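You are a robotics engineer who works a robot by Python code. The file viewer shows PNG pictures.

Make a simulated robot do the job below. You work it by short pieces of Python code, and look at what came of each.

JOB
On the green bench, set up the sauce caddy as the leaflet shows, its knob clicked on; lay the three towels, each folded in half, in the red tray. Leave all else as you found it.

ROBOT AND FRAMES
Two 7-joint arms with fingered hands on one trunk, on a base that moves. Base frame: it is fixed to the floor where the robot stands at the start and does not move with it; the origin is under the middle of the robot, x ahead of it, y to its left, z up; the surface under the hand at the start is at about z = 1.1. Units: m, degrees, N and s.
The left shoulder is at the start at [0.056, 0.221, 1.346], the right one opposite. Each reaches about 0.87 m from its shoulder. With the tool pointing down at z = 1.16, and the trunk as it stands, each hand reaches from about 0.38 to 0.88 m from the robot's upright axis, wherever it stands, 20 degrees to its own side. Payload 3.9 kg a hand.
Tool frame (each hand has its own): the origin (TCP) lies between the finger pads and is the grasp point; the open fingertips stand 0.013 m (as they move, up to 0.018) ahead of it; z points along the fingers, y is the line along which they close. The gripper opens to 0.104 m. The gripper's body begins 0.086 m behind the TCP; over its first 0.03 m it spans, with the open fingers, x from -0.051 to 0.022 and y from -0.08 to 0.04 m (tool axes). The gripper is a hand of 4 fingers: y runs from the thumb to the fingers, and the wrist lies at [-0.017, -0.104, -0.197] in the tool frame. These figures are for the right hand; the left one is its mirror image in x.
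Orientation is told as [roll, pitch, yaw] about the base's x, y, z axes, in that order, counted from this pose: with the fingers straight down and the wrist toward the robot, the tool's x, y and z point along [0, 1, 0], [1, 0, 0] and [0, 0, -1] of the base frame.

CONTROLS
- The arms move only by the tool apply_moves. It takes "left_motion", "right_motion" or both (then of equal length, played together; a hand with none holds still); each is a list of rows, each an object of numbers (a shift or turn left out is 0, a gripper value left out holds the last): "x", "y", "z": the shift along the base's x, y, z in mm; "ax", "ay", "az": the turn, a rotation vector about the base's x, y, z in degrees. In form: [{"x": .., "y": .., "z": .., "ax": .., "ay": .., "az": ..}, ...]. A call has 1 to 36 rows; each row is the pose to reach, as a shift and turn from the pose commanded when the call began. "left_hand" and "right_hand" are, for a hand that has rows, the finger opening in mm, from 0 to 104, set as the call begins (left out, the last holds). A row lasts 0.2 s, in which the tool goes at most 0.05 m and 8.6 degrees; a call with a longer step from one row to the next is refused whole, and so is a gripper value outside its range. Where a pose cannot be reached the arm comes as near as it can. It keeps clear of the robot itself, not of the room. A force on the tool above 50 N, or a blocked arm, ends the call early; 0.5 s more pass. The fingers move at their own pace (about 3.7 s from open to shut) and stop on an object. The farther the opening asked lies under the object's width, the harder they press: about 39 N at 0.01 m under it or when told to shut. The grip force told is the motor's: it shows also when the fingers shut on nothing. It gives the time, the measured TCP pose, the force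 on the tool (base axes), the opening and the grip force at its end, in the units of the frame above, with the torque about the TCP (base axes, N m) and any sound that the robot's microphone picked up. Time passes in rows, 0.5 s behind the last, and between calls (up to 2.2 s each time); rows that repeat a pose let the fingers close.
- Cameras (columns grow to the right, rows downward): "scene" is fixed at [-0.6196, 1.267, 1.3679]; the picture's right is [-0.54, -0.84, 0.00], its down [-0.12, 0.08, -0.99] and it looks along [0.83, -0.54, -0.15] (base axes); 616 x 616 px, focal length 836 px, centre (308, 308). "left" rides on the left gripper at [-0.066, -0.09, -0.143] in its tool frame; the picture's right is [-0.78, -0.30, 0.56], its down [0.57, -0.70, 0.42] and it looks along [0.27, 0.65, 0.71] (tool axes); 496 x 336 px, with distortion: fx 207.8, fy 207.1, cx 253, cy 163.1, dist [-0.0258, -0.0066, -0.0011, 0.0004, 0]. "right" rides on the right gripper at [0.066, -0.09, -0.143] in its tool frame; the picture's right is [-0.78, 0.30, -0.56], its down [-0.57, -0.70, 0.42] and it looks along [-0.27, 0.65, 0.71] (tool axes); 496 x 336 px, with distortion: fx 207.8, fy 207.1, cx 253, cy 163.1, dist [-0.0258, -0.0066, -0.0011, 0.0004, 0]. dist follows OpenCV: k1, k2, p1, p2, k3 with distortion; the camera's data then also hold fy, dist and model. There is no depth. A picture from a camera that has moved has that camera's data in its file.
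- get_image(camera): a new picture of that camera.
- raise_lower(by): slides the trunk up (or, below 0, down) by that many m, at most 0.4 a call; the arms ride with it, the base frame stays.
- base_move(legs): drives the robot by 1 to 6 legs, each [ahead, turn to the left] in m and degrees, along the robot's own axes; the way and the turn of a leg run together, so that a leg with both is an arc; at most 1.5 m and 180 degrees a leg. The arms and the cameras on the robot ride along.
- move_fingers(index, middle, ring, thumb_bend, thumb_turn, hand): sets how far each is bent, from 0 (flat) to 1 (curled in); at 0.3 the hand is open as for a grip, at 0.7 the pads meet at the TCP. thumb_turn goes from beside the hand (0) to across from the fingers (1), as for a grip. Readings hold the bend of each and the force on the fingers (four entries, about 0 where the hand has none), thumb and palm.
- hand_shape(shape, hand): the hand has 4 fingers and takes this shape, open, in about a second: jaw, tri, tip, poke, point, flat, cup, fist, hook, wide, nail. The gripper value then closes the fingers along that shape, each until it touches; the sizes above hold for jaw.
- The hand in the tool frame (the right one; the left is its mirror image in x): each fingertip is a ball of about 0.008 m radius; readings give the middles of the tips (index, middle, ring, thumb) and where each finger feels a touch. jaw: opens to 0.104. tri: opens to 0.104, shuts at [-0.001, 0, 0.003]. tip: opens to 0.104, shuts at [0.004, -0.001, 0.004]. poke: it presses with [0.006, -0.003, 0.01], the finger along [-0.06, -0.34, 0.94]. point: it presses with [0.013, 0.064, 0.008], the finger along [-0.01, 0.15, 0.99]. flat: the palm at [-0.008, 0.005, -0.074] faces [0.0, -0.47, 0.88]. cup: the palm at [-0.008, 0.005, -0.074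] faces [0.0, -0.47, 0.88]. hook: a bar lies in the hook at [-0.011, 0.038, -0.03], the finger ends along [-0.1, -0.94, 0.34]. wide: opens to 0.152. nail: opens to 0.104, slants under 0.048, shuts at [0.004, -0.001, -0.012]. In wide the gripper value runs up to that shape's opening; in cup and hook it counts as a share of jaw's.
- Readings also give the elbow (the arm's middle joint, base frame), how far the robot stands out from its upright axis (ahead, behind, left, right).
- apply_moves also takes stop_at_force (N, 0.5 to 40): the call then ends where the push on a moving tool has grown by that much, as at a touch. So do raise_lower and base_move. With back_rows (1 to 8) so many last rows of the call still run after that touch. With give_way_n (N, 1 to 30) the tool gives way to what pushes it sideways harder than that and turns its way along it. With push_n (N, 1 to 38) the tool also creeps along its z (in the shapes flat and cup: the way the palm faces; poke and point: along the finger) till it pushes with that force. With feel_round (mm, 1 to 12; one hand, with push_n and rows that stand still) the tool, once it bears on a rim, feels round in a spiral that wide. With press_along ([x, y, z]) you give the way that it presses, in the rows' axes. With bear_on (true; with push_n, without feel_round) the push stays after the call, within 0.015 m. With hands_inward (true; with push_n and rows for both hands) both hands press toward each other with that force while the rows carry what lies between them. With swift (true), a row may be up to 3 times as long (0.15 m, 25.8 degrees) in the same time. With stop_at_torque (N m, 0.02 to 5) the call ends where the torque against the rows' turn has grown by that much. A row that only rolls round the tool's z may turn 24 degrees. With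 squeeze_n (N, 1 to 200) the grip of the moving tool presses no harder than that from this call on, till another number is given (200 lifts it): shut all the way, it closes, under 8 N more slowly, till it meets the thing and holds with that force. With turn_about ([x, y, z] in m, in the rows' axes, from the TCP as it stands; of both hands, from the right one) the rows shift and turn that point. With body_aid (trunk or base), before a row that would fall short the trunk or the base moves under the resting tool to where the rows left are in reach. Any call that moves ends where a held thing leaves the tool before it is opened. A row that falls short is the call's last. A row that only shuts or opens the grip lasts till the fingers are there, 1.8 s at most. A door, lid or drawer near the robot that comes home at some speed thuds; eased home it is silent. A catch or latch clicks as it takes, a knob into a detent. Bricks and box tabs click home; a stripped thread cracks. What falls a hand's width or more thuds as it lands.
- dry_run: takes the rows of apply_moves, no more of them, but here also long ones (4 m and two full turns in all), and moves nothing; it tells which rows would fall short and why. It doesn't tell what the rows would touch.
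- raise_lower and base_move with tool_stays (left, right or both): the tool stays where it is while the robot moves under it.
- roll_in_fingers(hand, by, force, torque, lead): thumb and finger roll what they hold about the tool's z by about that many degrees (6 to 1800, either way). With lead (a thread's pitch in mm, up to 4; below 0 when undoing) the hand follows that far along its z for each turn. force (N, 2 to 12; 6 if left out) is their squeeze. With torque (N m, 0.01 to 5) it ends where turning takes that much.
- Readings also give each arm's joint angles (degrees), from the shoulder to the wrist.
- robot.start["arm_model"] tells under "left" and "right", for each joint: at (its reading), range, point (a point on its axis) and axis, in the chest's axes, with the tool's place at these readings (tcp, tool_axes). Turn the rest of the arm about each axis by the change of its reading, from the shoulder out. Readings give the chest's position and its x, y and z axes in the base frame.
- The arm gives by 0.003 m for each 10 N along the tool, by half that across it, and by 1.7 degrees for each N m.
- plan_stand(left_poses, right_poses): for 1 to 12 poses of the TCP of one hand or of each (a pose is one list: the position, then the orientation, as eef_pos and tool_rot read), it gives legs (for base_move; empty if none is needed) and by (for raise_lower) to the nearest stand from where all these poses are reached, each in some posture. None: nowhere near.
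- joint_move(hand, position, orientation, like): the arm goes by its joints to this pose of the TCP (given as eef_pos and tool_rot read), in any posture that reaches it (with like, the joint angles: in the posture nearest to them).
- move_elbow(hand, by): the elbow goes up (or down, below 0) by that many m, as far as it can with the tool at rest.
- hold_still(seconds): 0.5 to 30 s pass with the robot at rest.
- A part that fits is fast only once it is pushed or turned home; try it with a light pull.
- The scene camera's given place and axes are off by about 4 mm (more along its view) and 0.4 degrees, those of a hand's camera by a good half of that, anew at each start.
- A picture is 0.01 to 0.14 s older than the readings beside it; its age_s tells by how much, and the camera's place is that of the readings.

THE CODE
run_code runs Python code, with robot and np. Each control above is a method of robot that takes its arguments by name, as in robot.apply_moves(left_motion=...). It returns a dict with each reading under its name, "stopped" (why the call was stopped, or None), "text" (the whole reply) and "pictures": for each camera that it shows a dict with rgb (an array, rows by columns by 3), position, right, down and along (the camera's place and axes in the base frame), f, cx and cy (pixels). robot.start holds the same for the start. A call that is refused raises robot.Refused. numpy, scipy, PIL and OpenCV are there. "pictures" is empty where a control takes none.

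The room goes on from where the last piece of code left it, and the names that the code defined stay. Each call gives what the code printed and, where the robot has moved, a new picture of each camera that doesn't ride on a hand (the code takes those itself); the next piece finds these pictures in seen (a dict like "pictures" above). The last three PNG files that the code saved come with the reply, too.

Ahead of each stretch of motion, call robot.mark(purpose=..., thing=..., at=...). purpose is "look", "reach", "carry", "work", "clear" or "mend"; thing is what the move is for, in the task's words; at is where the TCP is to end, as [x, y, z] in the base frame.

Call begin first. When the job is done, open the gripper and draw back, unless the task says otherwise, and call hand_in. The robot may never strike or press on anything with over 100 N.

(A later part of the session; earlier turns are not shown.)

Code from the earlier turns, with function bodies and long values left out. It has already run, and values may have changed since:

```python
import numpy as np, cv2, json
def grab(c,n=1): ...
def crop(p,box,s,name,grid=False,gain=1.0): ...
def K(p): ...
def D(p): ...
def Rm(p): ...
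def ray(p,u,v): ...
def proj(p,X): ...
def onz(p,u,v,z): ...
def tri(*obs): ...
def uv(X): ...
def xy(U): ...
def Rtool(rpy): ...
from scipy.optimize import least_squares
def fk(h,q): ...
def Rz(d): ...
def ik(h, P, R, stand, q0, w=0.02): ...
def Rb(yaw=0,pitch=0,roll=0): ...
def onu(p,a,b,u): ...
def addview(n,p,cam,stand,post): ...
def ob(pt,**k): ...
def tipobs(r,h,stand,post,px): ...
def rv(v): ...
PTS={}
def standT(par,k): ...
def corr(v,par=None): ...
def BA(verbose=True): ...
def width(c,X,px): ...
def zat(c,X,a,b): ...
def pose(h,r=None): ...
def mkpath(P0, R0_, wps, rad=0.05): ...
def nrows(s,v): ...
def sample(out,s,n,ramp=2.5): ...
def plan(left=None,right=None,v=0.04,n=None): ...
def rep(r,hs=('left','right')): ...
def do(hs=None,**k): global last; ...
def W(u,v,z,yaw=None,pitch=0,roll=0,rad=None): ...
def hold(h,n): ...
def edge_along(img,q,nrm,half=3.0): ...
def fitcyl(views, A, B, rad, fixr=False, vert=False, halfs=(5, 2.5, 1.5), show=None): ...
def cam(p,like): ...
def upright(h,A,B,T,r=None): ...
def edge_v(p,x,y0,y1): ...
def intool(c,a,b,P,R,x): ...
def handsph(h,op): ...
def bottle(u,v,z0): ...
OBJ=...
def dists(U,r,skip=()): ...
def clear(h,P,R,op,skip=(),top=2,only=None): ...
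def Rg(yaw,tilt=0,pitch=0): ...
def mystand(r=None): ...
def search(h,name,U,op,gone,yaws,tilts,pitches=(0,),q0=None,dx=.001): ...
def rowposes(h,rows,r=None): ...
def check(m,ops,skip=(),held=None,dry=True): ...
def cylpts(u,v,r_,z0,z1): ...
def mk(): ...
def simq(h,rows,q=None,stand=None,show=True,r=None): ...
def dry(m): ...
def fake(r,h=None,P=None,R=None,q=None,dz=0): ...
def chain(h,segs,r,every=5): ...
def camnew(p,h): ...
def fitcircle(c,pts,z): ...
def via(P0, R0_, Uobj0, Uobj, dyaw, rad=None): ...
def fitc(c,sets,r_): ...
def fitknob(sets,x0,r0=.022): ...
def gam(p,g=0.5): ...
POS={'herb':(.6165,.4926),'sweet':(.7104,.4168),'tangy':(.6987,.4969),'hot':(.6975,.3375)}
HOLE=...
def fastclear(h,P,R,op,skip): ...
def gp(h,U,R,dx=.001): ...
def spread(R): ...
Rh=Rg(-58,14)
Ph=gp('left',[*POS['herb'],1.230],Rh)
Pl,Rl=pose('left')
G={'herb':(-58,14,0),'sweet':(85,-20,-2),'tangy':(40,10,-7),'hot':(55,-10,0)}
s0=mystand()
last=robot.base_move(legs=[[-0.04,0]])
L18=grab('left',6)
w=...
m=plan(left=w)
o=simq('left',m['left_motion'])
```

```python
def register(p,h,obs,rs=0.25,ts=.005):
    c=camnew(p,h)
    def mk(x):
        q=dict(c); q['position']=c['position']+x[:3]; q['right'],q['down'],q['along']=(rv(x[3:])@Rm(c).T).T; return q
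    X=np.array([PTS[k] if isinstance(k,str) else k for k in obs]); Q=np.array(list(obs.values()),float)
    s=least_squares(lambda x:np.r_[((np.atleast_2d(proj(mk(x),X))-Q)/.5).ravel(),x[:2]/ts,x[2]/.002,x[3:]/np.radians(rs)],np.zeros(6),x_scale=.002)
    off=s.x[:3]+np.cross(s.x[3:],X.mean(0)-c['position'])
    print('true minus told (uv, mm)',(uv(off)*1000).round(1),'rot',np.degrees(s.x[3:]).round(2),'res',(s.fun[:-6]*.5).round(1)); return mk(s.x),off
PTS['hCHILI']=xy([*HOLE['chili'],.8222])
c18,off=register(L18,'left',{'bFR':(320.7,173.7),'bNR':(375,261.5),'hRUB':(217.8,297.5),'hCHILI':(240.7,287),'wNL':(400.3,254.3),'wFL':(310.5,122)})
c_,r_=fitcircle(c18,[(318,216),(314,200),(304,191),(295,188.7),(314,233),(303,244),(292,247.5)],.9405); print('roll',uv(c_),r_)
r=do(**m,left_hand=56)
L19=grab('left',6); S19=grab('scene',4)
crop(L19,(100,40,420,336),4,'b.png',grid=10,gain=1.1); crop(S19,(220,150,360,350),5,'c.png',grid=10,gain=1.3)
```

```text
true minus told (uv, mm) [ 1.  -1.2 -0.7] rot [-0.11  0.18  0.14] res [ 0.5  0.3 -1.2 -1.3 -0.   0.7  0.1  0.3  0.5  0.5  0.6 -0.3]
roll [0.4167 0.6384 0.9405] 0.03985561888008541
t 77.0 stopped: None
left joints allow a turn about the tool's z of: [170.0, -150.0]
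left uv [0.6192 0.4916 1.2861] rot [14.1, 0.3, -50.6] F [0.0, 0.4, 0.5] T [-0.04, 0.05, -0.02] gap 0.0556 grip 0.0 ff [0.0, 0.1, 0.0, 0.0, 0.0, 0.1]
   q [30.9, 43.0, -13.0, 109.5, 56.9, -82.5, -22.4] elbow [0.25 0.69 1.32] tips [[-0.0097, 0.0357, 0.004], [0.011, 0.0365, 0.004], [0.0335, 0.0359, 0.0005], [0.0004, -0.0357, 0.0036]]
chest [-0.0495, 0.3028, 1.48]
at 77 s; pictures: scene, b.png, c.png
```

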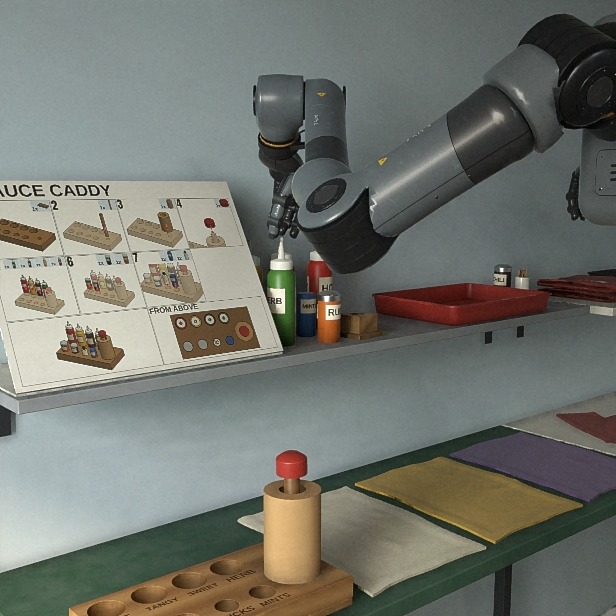

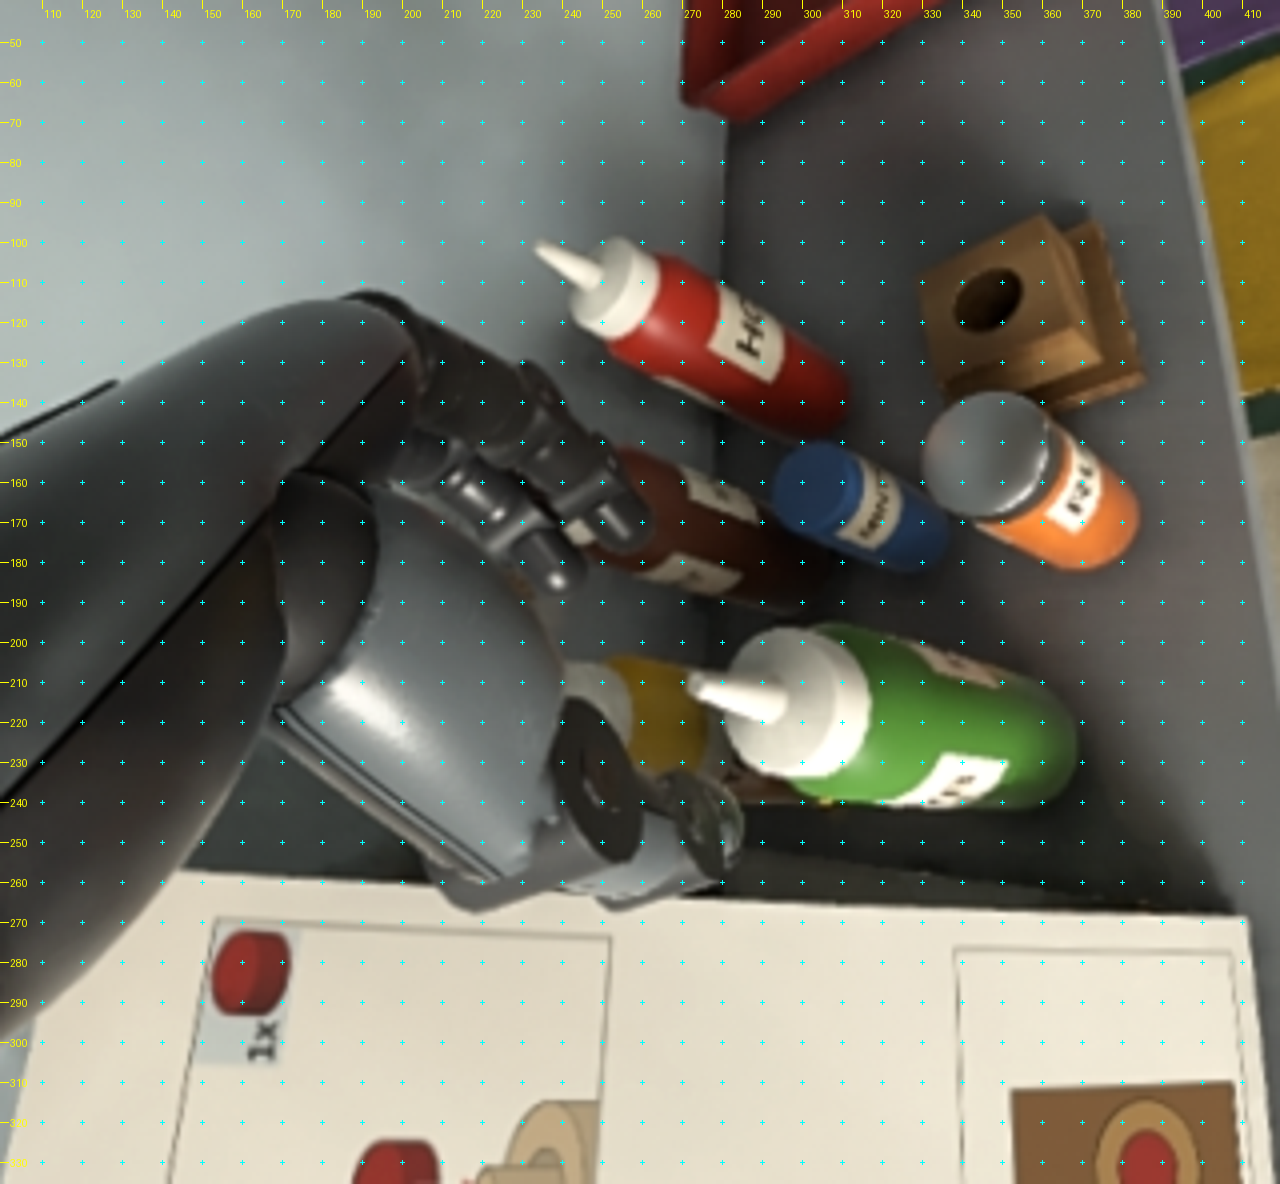

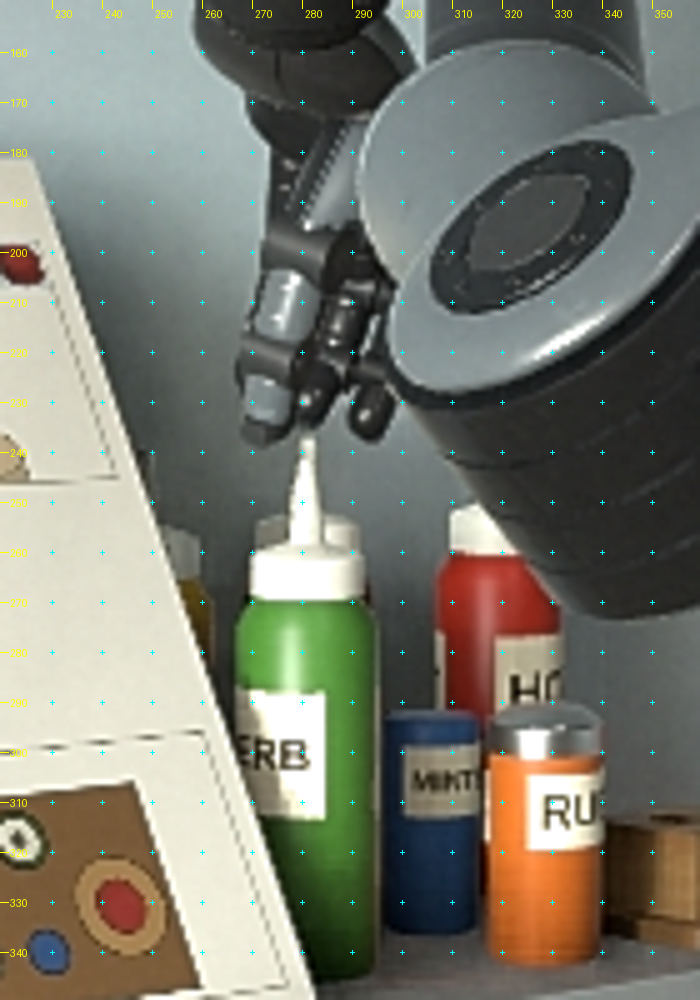

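```python
c19,off=register(L19,'left',{'herbtip':(273.5,210.5),'hottip':(234.5,101.5),'mintstop':(303,160.5),'holdhole':(346.3,114.3),'holderNR':(374.5,94.5),'holderNL':(385.7,134.5),'leafBR':(411,268.5)})
cL19=camnew(L19,'left')
print('tip',uv(onz(cL19,273.5,210.5,1.2677)))
A,B,_=fitcyl([(cL19,(1.12,1.2),(1,-1))],xy([*POS['herb'],1.23]),xy([*POS['herb'],1.1]),.0228,vert=True,halfs=(3,2,1.5))
print(fitc(cL19,[(1.2235,[(317.2,215),(314.5,205),(314,225),(307,232.5)]),(1.2366,[(281,215),(284,203),(292,196.7),(284,226),(292,232)])],.0185)[0]@Rz(7.4)[:2,:2])
print('rub',uv(fitcircle(c19,[(330.3,153),(335,142.5),(347,137.2),(358,142),(362,153),(357,164),(346,168.5),(335,165)],1.178)[0]),'wall',[uv(onz(c19,a,b,1.1)) for a,b in [(281,72),(279.5,105),(277,148),(275,200)]])
```

```text
true minus told (uv, mm) [1.1 0.1 0.5] rot [-0.06 -0.27  0.06] res [ 0.3  0.2  0.6 -0.6  0.4  0.5  0.6  0.4 -1.1 -0.2 -0.5 -1.2 -0.3  0.7]
tip [0.616  0.4922 1.2677]
numpy/_core/fromnumeric.py:3860: RuntimeWarning: Mean of empty slice.
  return _methods._mean(a, axis=axis, dtype=dtype,
numpy/_core/_methods.py:144: RuntimeWarning: invalid value encountered in scalar divide
  ret = ret.dtype.type(ret / rcount)
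n [0] medres px nan top [0.4896 0.5129 1.23  ] bottom [0.4896 0.5129 1.1   ] dia 0.0 tilt uv deg [0. 0.]
[0.6161 0.4914]
rub [0.587  0.4149 1.178 ] wall [array([0.7603, 0.1326, 1.1   ]), array([0.7618, 0.2277, 1.1   ]), array([0.7649, 0.3351, 1.1   ]), array([0.7652, 0.4471, 1.1   ])]
at 77 s; pictures: none, as the robot has not moved
```

```python
Ph=gp('left',[.616,.492,1.230],Rh)
r=do(**plan(left=[(Ph+[0,0,.035],Rh,.01),(Ph,Rh)],v=0.02))
r=do(**hold('left',1),left_hand=22,squeeze_n=14)
L20=grab('left',6); S20=grab('scene',4)
crop(L20,(180,100,400,290),5,'b.png',grid=10,gain=1.1); crop(S20,(240,200,340,350),6,'c.png',grid=10,gain=1.3)
```

```text
t 78.5 stopped: None
left joints allow a turn about the tool's z of: [170.0, -160.0]
left uv [0.6149 0.491  1.2321] rot [13.9, 0.0, -50.6] F [-0.1, 0.2, 0.3] T [-0.01, 0.02, 0.0] gap 0.0556 grip 0.0 ff [0.0, 0.0, 0.1, 0.1, 0.1, 0.1]
   q [25.2, 41.7, -15.1, 109.2, 53.7, -76.6, -24.5] elbow [0.23 0.69 1.3 ] tips [[-0.0097, 0.0357, 0.004], [0.011, 0.0365, 0.004], [0.0335, 0.0359, 0.0005], [0.0004, -0.0357, 0.0036]]
chest [-0.0488, 0.3025, 1.48]
t 79.7 stopped: None
left joints allow a turn about the tool's z of: [170.0, -160.0]
left uv [0.615  0.4914 1.2321] rot [13.9, 0.0, -50.6] F [-0.2, 0.1, 0.6] T [0.02, 0.02, 0.01] gap 0.0292 grip 10.0 ff [5.5, 3.4, 0.0, 0.0, 9.1, 0.0]
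   q [25.2, 41.7, -15.1, 109.2, 53.7, -76.6, -24.5] elbow [0.23 0.69 1.3 ] tips [[-0.0088, 0.0219, 0.0037], [0.0109, 0.0224, 0.0042], [0.0313, 0.0162, 0.0008], [0.0009, -0.024, 0.0027]]
chest [-0.0486, 0.3028, 1.48]
at 80 s; pictures: scene, b.png, c.png
```

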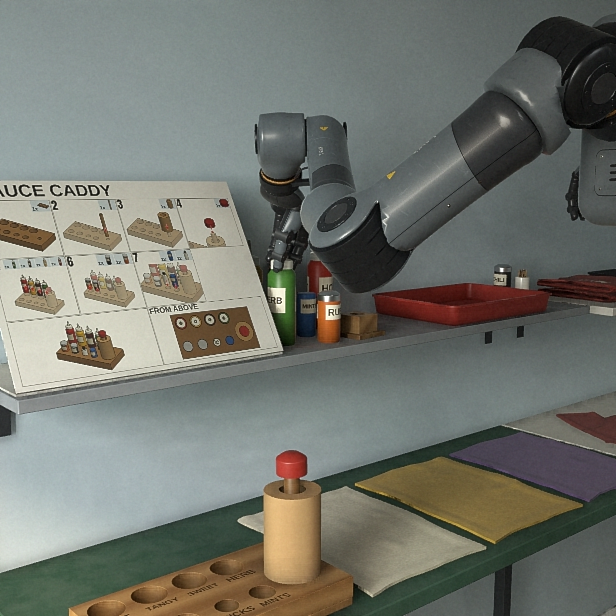

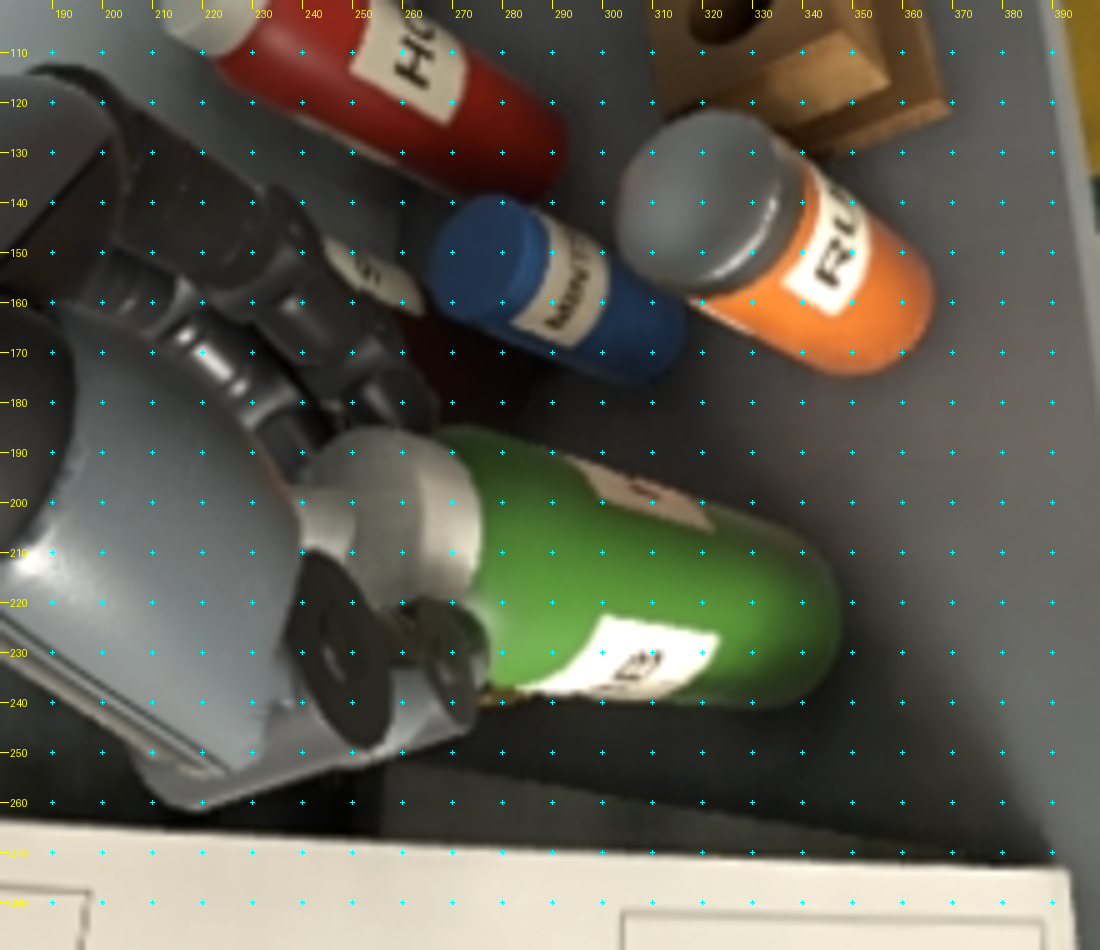

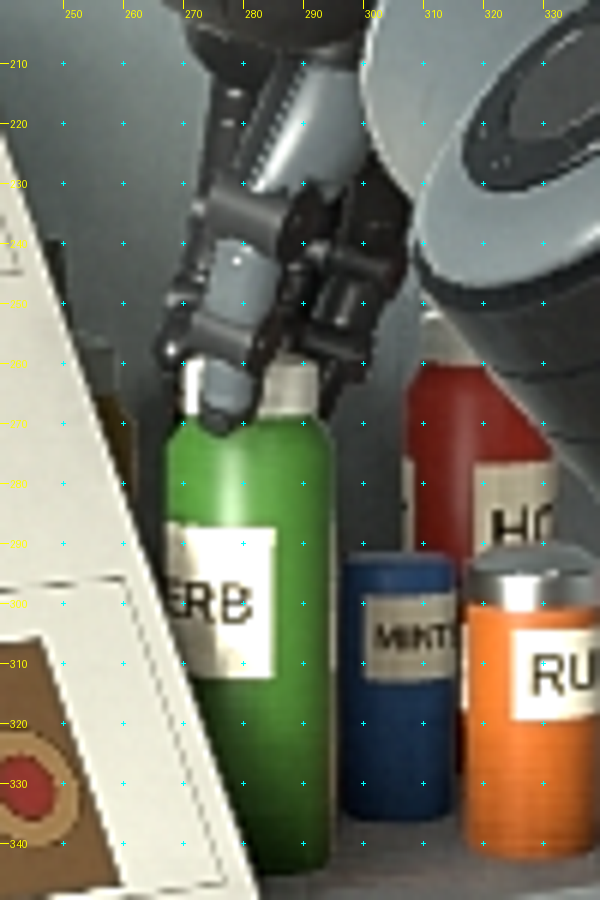

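```python
OBJ['roll']=[(.4167,.6384,.0403,.821,.94)]
Pl,Rl=pose('left'); U0=[.616,.492,1.10]; H=HOLE['herb']; dy=36
w=[via(Pl,Rl,U0,[.616,.492,1.13],0,.02),via(Pl,Rl,U0,[.50,.50,1.135],3,.05),via(Pl,Rl,U0,[.455,.68,1.07],dy*.5,.08),via(Pl,Rl,U0,[.435,.75,.93],dy*.9,.06),via(Pl,Rl,U0,[.445,.735,.845],dy,.03),via(Pl,Rl,U0,[*H,.834],dy)]
m=plan(left=w,v=.035); check(m,dict(left=30),skip=('herb',),held=('left',cylpts(*U0[:2],.023,1.10,1.22))); o=simq('left',m['left_motion']); print(max(a[0][3] for a in o))
```

```text
left 20 rows; clearance [(0, 19.5, 'tangy', 'ring'), (18, 20.8, 'shelf', 'palm'), (19, 17.1, 'shelf', 'palm')]
  held [(0, np.float64(6.9), 'shelf'), (1, np.float64(24.7), 'leaflet11'), (2, np.float64(22.4), 'leaflet3'), (3, np.float64(24.1), 'leaflet2'), (17, np.float64(18.8), 'board'), (18, np.float64(14.5), 'board'), (19, np.float64(13.0), 'board')]
hand-hand min 0.523
every row is in reach
   0 [ 26.  42. -15. 109.  54. -77. -24.] 0.0 [0.23 0.69 1.3 ]
   4 [  9.  52.  -7. 133.  56. -79. -12.] 0.0 [0.16 0.74 1.31]
   8 [-14.  45.  13. 135.  55. -77. -23.] 0.0 [0.05 0.74 1.28]
   12 [-20.  29.  18. 125.  44. -71. -36.] 0.0 [0.   0.67 1.24]
   16 [-19.  20.  12. 106.  33. -53. -38.] 0.0 [0.01 0.63 1.22]
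   19 [-13.  19.   6.  99.  26. -49. -32.] 0.0 [0.04 0.62 1.21]
136.82862946555858
at 80 s; pictures: scene
```

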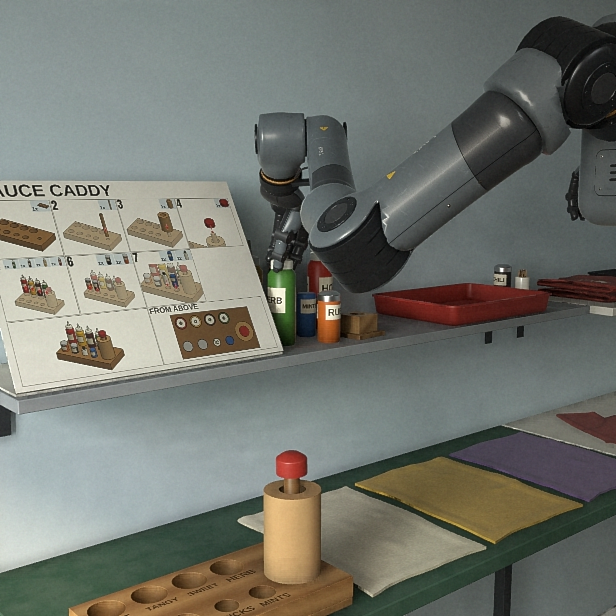

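```python
robot.mark(purpose='carry',thing='HERB bottle',at=via(Pl,Rl,U0,[*H,.792],dy)[0].round(3).tolist())
r=do(**m)
L21=grab('left',6); S21=grab('scene',6)
crop(L21,(200,130,440,336),5,'b.png',grid=10,gain=1.1); crop(S21,(160,410,300,600),6,'c.png',grid=10,gain=1.3)
```

```text
t 84.2 stopped: None
left joints allow a turn about the tool's z of: [240.0, -40.0]
left uv [0.4829 0.6999 0.9663] rot [14.0, -0.1, -14.5] F [-0.7, 0.0, -1.9] T [-0.02, -0.07, 0.01] gap 0.0254 grip 13.0 ff [7.8, 4.9, 0.1, 0.1, 12.5, 0.0]
   q [-13.8, 22.0, 3.1, 99.2, 26.1, -47.3, -28.1] elbow [0.04 0.64 1.21] tips [[-0.0092, 0.02, 0.0037], [0.0106, 0.0208, 0.0049], [0.0314, 0.0145, 0.0013], [0.0009, -0.024, 0.0027]]
chest [-0.0487, 0.3033, 1.4791]
at 84 s; pictures: scene, b.png, c.png
```

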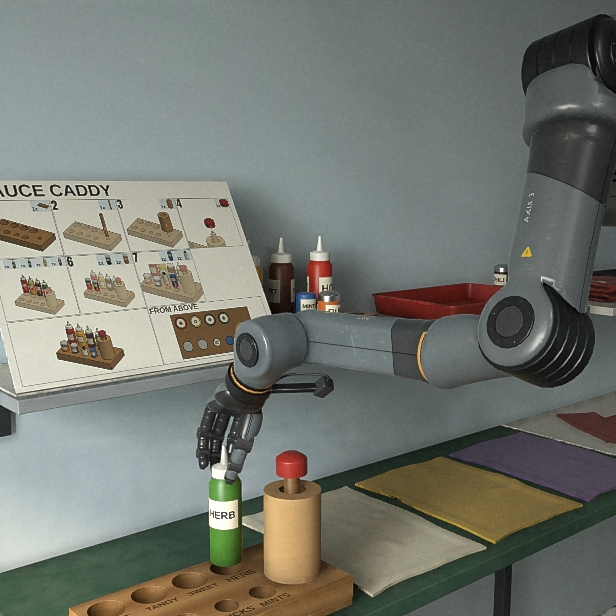

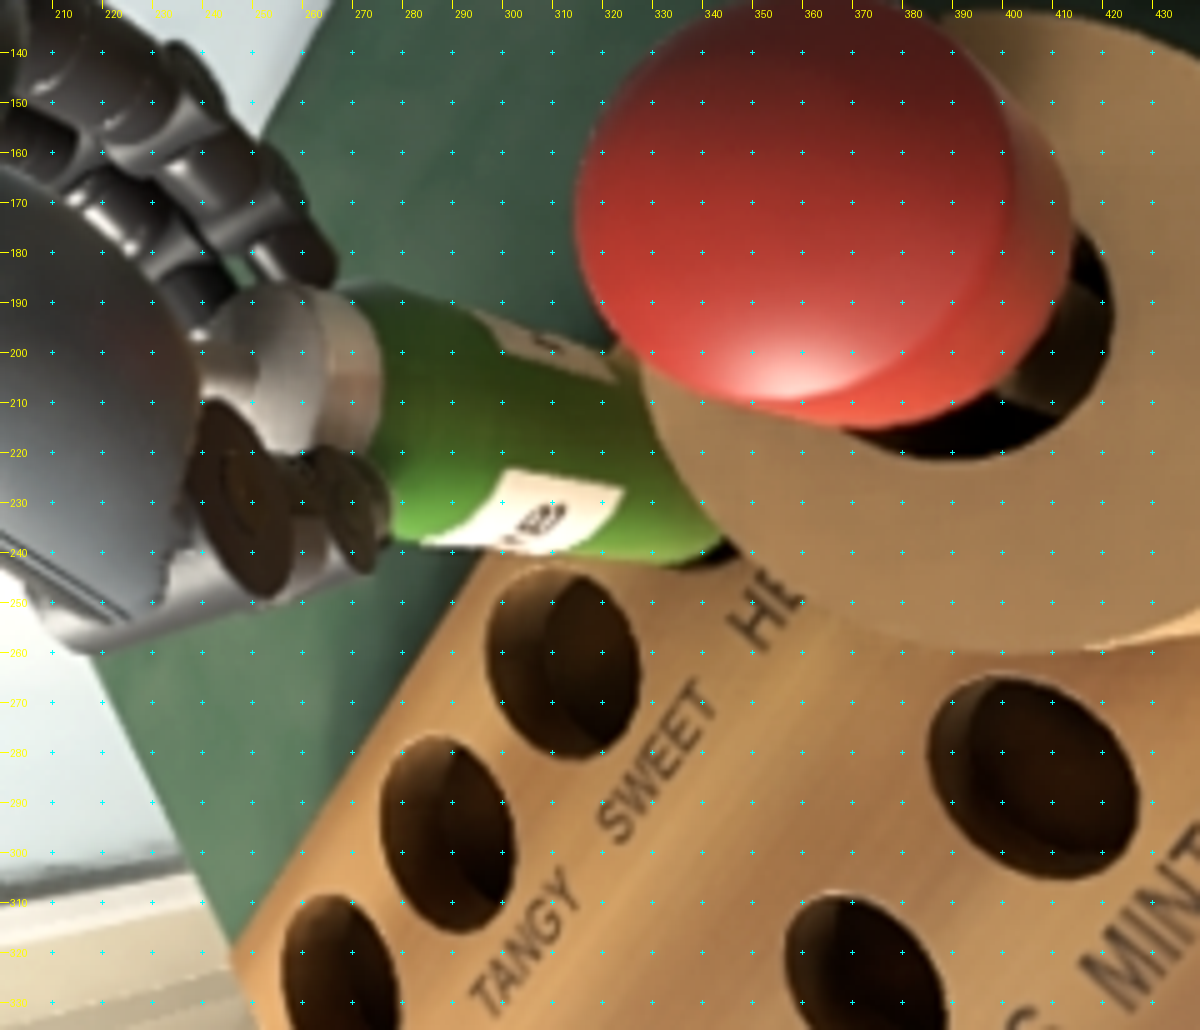

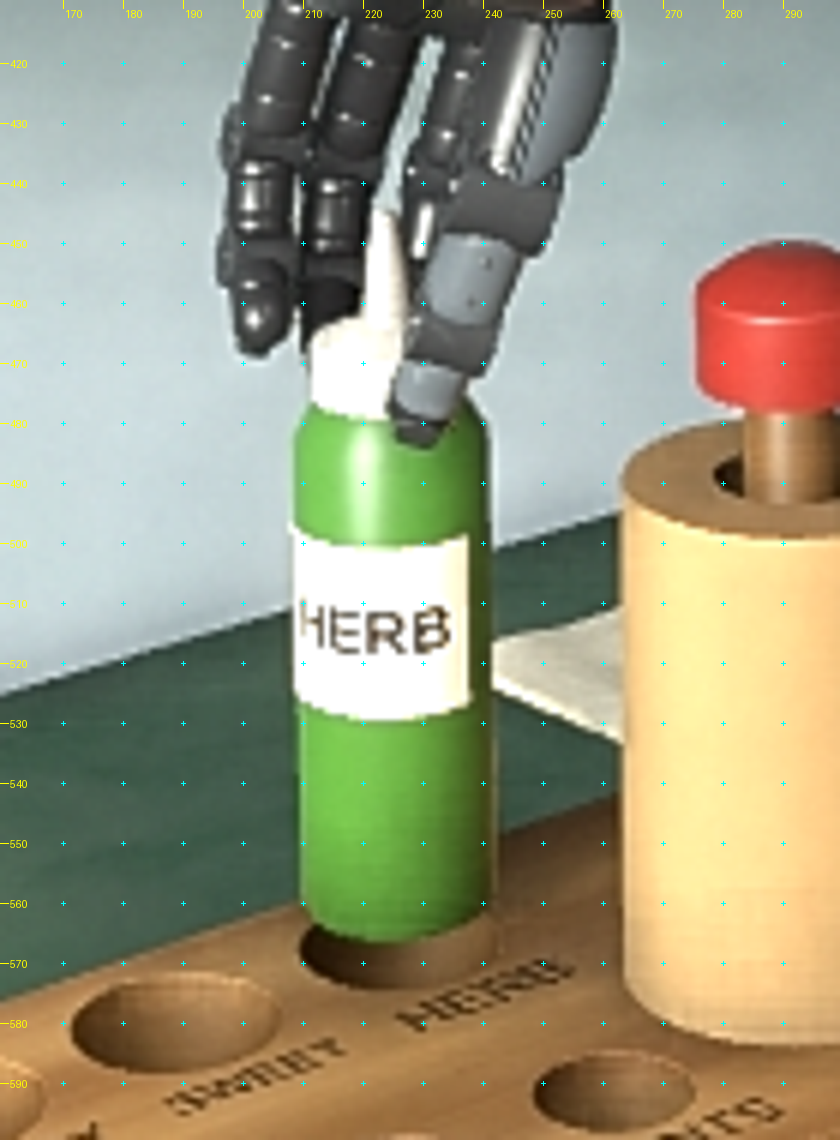

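```python
def holecenter(c,pts,z=.8222):
    X,r_=fitcircle(c,pts,z); return tuple(proj(c,X)),r_
c0=camnew(L21,'left')
obs={}
for k,pts in {'hSWEET':[(296.5,260),(309,242.5),(327.8,264),(314,281.5),(301,275),(323,250)],'hTANGY':[(275.5,292),(287,276.5),(302.8,300),(292,316.3),(280,309),(298,284)],'hMINTS':[(385,281),(400,264),(427.3,289),(412,305.7),(392,297),(420,273)]}.items():
    obs[k],r_=holecenter(c0,pts); print(k,round(r_*2,4))
c21,off=register(L21,'left',obs); cS21=cam(S21,'S')
A,B,rad=fitcyl([(cS21,(.845,.935),(1,-1)),(c21,(.885,.94),(1,-1)),(c21,(.84,.88),(1,))],xy([*H,.95]),xy([*H,.834]),.0228,halfs=(3,2,1.5),show='a.png'); print('hole',uv(PTS['hHERB']))
```

```text
hSWEET 0.0485
hTANGY 0.0483
hMINTS 0.0368
true minus told (uv, mm) [ 1.4 -0.9  0.1] rot [ 0.02 -0.01  0.01] res [ 0.2 -0.1 -0.2  0.1 -0.1 -0. ]
n [48, 47, 24] medres px 0.27 top [0.4861 0.7011 0.95  ] bottom [0.4843 0.7019 0.834 ] dia 0.046 tilt uv deg [ 0.91 -0.38]
hole [0.4832 0.7013 0.8223]
at 84 s; pictures: a.png
```

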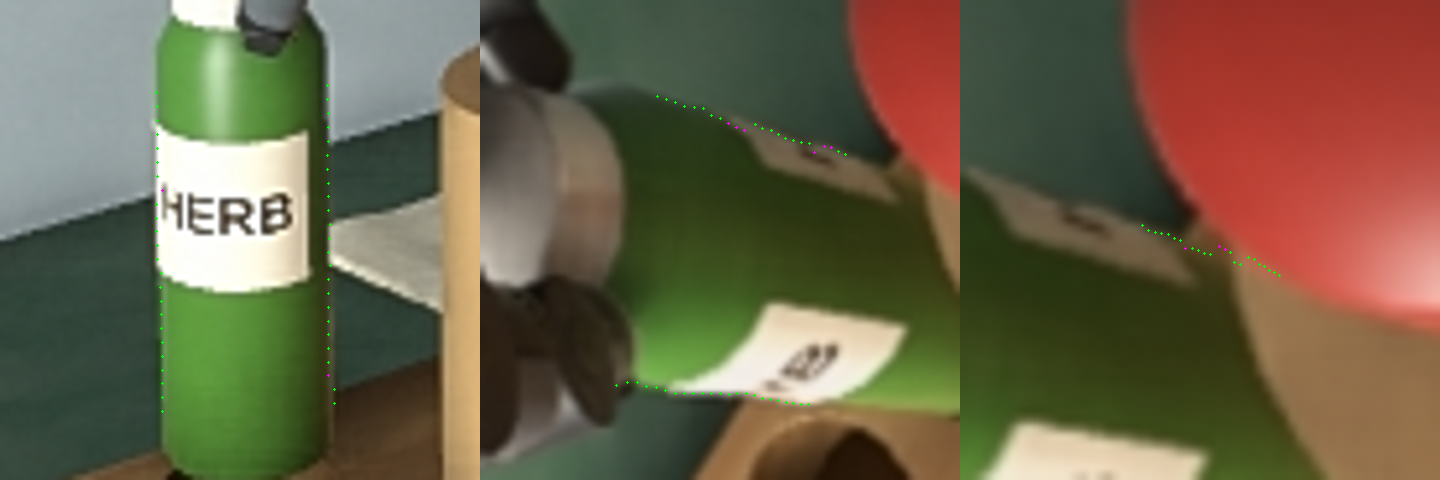

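```python
Pn,Rn=upright('left',A,B,PTS['hHERB'])
m=plan(left=[(Pn+[0,0,.828],Rn,0.002),(Pn+[0,0,.786],Rn)],v=0.005)
r=do(**m,stop_at_force=4); print('foot z',r['left_eef_pos'][2]-Pn[2])
S22=grab('scene',4); crop(S22,(160,430,300,600),5,'c.png',grid=10,gain=1.2)
```

```text
t 86.9 stopped: stopped in row 11 (left hand): the force on the tool changed by as much as was asked; the commanded pose now lies on the row's line, as far along as the tool got
left joints allow a turn about the tool's z of: [240.0, -30.0]
stopped in row 11 (left hand): the force on the tool changed by as much as was asked; the commanded pose now lies on the row's line, as far along as the tool got
left uv [0.4792 0.6999 0.926 ] rot [13.8, -0.9, -14.6] F [-0.4, -0.3, -1.2] T [0.01, -0.04, 0.02] gap 0.0254 grip 13.7 ff [7.9, 5.0, 0.1, 0.0, 12.6, 0.1]
   q [-13.0, 21.1, 1.7, 92.2, 27.7, -40.5, -30.9] elbow [0.04 0.63 1.21] tips [[-0.0092, 0.02, 0.0037], [0.0106, 0.0208, 0.0049], [0.0314, 0.0145, 0.0013], [0.0009, -0.024, 0.0027]]
chest [-0.0484, 0.3031, 1.4791]
foot z 0.7937293559879929
at 87 s; pictures: scene, c.png
```

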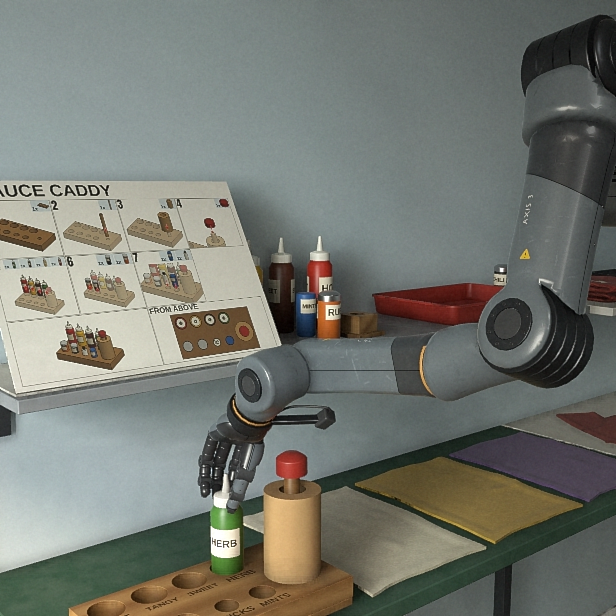

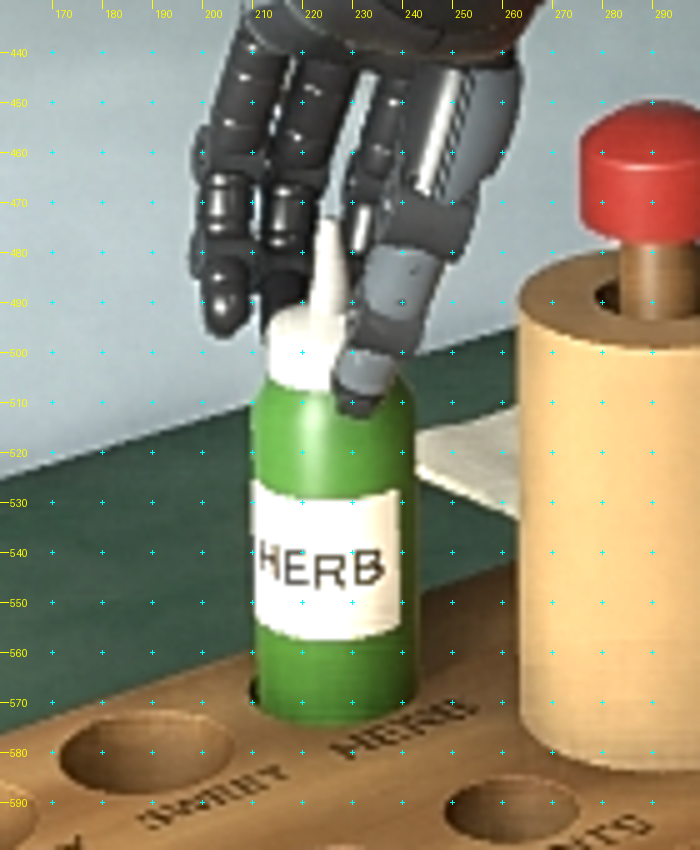

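```python
robot.mark(purpose='clear',thing='HERB bottle',at=xy([.45,.75,.98]).round(3).tolist())
r=do(**hold('left',1),left_hand=50)
OBJ['herb']=bottle(*HOLE['herb'],.792)
Pl,Rl=pose('left'); Rs_=Rg(*G['sweet']); Ps=gp('left',[*POS['sweet'],1.231],Rs_)
w=[(Pl+[0,0,.035],Rl,.02),(Pl+xy([.0,.04,.04]),Rl,.02),(xy([.425,.74,1.03]),Rg(-10,8),.05),(xy([.44,.62,1.17]),Rg(15,0),.08),(xy([.53,.47,1.30]),Rg(50,-10),.08),(Ps+xy([-.03,0,.085]),Rg(82,-19,-2),.04),(Ps+[0,0,.055],Rs_)]
m=plan(left=w); check(m,dict(left=50)); o=simq('left',m['left_motion']); print(max(a[0][3] for a in o))
```

```text
t 88.3 stopped: None
left joints allow a turn about the tool's z of: [240.0, -30.0]
left uv [0.4792 0.6999 0.9259] rot [13.8, -0.9, -14.6] F [0.0, -0.2, 0.1] T [0.01, 0.0, 0.02] gap 0.0493 grip 0.2 ff [0.0, 0.0, 0.0, 0.0, 0.0, 0.1]
   q [-13.0, 21.1, 1.7, 92.0, 27.7, -40.5, -31.0] elbow [0.04 0.63 1.21] tips [[-0.0102, 0.0338, 0.0038], [0.011, 0.0332, 0.0048], [0.0317, 0.0328, 0.0007], [0.0008, -0.0345, 0.0027]]
chest [-0.0487, 0.3028, 1.479]
left 22 rows; clearance [(0, 4.4, 'herb', 'middle'), (1, 14.8, 'herb', 'index'), (2, 12.5, 'herb', 'index'), (21, 20.4, 'wall', 'cam')]
hand-hand min 0.349
every row is in reach
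   0 [-13.  22.   2.  94.  28. -42. -30.] 0.0 [0.04 0.63 1.21]
   4 [-22.  21.  12. 115.  27. -59. -17.] 0.0 [-0.01  0.63  1.22]
   8 [-15.  10.   3. 134.   2. -84.  15.] 0.0 [0.03 0.58 1.2 ]
   12 [   9.    4.  -12.  128.  -23. -108.   46.] 0.0 [0.15 0.53 1.2 ]
   16 [  34.   -8.  -11.  100.  -40. -112.   72.] 0.0 [0.25 0.45 1.25]
   20 [  57.  -15.    8.   58.  -52. -101.  102.] 0.0 [0.31 0.4  1.34]
   21 [  58.  -15.    8.   55.  -51. -100.  103.] 0.0 [0.31 0.4  1.34]
135.12987140855276
at 88 s; pictures: scene
```

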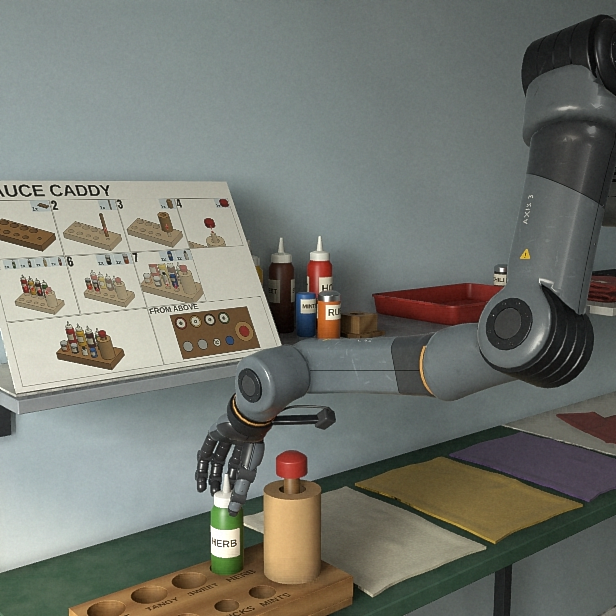

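```python
robot.mark(purpose='reach',thing='SWEET bottle',at=Ps.round(3).tolist())
r=do(**m)
L23=grab('left',6); S23=grab('scene',4)
crop(gam(L23,.7),(150,60,496,336),4,'b.png',grid=10); crop(S23,(220,150,360,350),5,'c.png',grid=10,gain=1.3)
```

```text
t 93.1 stopped: None
left joints allow a turn about the tool's z of: [230.0, -50.0]
left uv [0.7096 0.4168 1.2893] rot [-20.0, -2.1, 93.2] F [-0.3, -0.8, 0.0] T [0.07, -0.02, 0.01] gap 0.0496 grip 0.1 ff [0.0, 0.0, 0.1, 0.1, 0.1, 0.1]
   q [56.4, -0.3, -16.5, 59.5, -24.5, -109.1, 112.2] elbow [0.33 0.45 1.34] tips [[-0.0102, 0.0338, 0.0038], [0.011, 0.0332, 0.0048], [0.0317, 0.0328, 0.0007], [0.0008, -0.0345, 0.0027]]
chest [-0.0491, 0.3027, 1.4788]
at 93 s; pictures: scene, b.png, c.png
```

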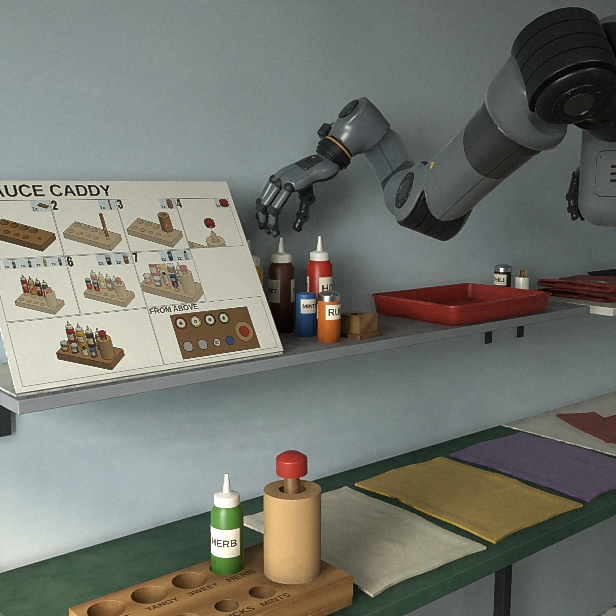

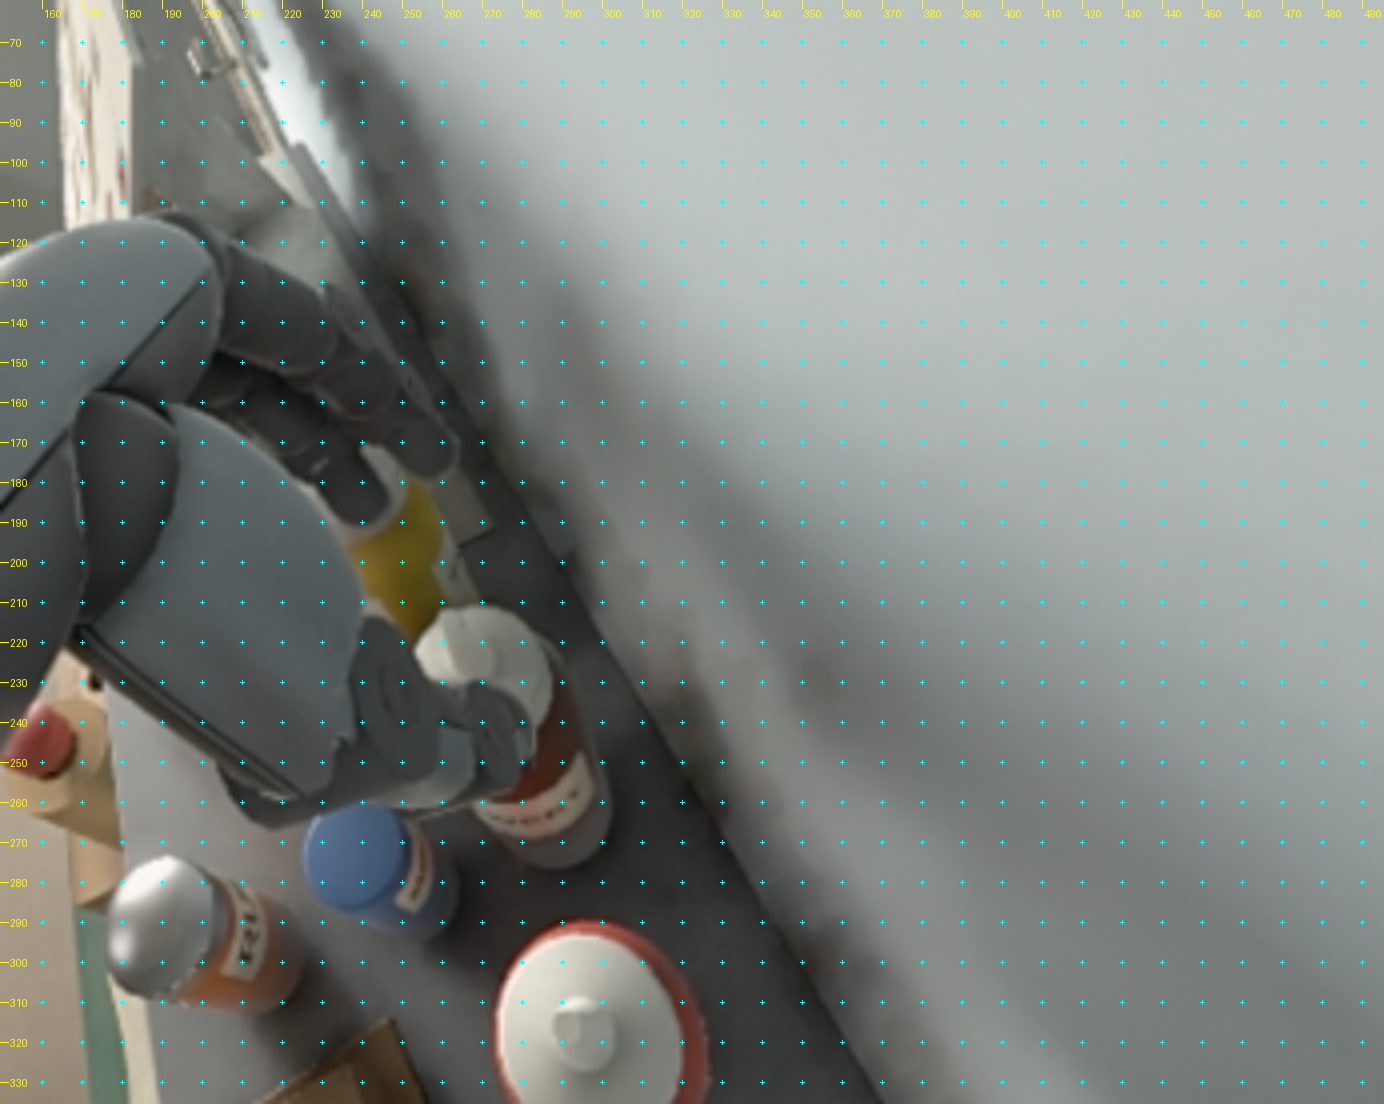

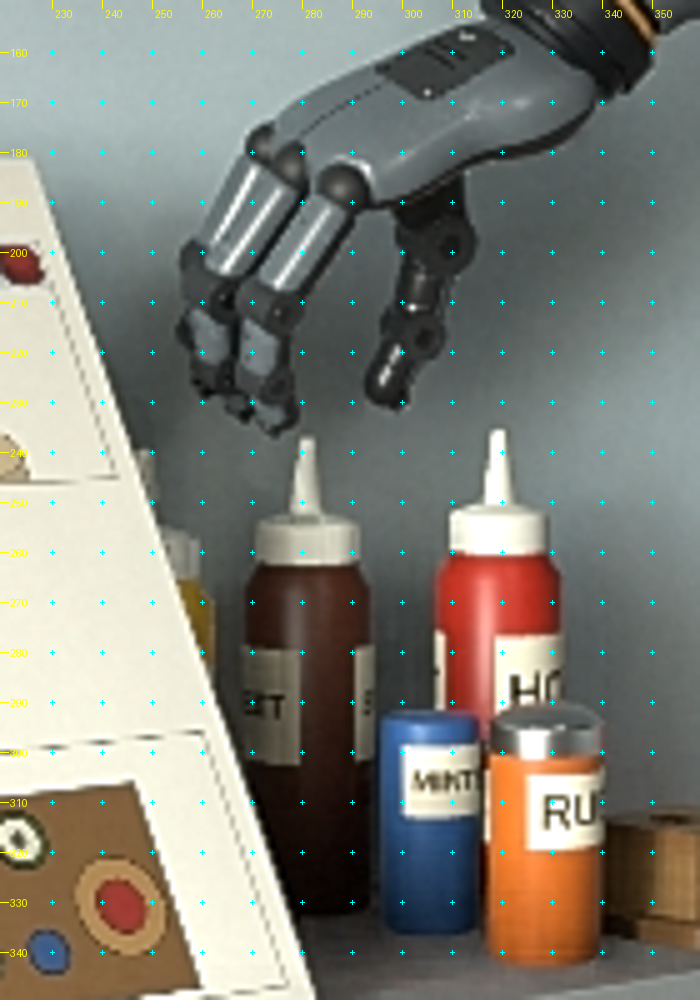

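```python
cL23=camnew(L23,'left')
print('hot tip',uv(onz(cL23,290.7,316,1.2675)),'mints',uv(onz(cL23,238,273.5,1.1738)))
x,res=fitc(cL23,[(1.2366,[(253,223),(258,213.5),(267,210.7),(277,213.5),(283,221)]),(1.2235,[(287.3,231),(285,239),(284.5,221)])],.0185); print('sweet',uv([*x,0]),res)
x,res=fitc(cL23,[(1.2366,[(274,315),(279,300),(295,293)])],.0185); print('hot cap',uv([*x,0]),res)
print('wall',[uv(onz(cL23,a,b,1.1)) for a,b in [(272,172),(310,232),(368,332)]])
R=Rtool(last['left_tool_rot']); tips=np.array(last['left_eef_pos'])+np.array(last['left_fingertips'])@R.T; print(proj(cam(S23,'S'),tips)); print(proj(cL23,tips))
crop(gam(L23,.7),(235,195,305,285),12,'b.png',grid=10)
```

```text
hot tip [0.6972 0.3397 1.2675] mints [0.6483 0.4131 1.1738]
sweet [0.7085 0.4206 0.    ] [-1.4  1.   0.1 -0.9 -1.2  0.2 -0.2  1. ]
hot cap [0.6973 0.3391 0.    ] [-0.3  0.4 -0.2]
wall [array([0.7621, 0.5899, 1.1   ]), array([0.7629, 0.4438, 1.1   ]), array([0.7583, 0.3041, 1.1   ])]
[[261.8125 224.1653]
 [268.2364 229.3914]
 [275.1884 231.8531]
 [296.993  226.2789]]
[[256.3963 171.9732]
 [240.3737 184.9787]
 [222.2566 195.2312]
 [272.4659 245.0718]]
at 93 s; pictures: b.png
```

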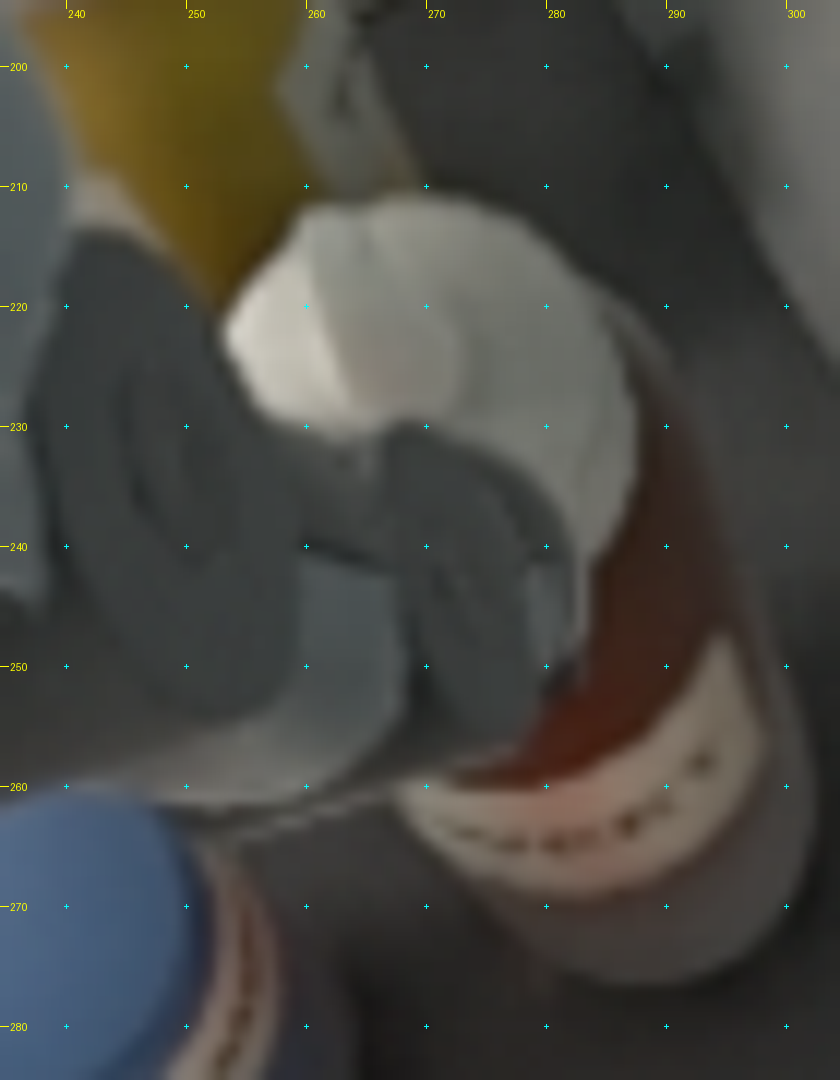

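```python
print(uv(onz(cL23,262,213.5,1.2676)))
Ps=gp('left',[.7098,.4193,1.2305],Rs_)
r=do(**plan(left=[(Ps+[0,0,.04],Rs_,.01),(Ps,Rs_)],v=0.008),stop_at_force=3)
if not r['stopped']:
    r=do(**hold('left',1),left_hand=22,squeeze_n=14)
L24=grab('left',6); S24=grab('scene',4)
crop(gam(L24,.7),(180,120,400,336),4,'b.png',grid=10); crop(S24,(240,200,340,350),6,'c.png',grid=10,gain=1.3)
```

```text
[0.71   0.4202 1.2676]
t 96.0 stopped: None
left joints allow a turn about the tool's z of: [230.0, -40.0]
left uv [0.7108 0.4187 1.2333] rot [-19.7, -1.7, 93.0] F [-0.2, -0.4, 0.3] T [0.02, 0.0, 0.01] gap 0.0496 grip 0.1 ff [0.0, 0.1, 0.0, 0.1, 0.0, 0.0]
   q [52.0, -1.1, -17.4, 57.0, -25.1, -103.8, 115.4] elbow [0.32 0.46 1.32] tips [[-0.0102, 0.0338, 0.0038], [0.011, 0.0332, 0.0048], [0.0317, 0.0328, 0.0007], [0.0008, -0.0345, 0.0027]]
chest [-0.0486, 0.3027, 1.4788]
t 97.3 stopped: None
left joints allow a turn about the tool's z of: [230.0, -40.0]
left uv [0.7107 0.4185 1.2336] rot [-19.7, -1.7, 93.0] F [-0.1, -0.4, 0.1] T [0.0, -0.02, -0.01] gap 0.0292 grip 9.6 ff [4.7, 2.7, 0.1, 0.0, 7.5, 0.0]
   q [52.1, -1.1, -17.4, 57.0, -25.1, -103.8, 115.4] elbow [0.32 0.46 1.32] tips [[-0.0093, 0.0219, 0.0035], [0.0108, 0.0242, 0.0036], [0.0309, 0.0182, 0.0002], [0.0005, -0.0213, 0.0028]]
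chest [-0.0486, 0.3025, 1.4788]
at 97 s; pictures: scene, b.png, c.png
```

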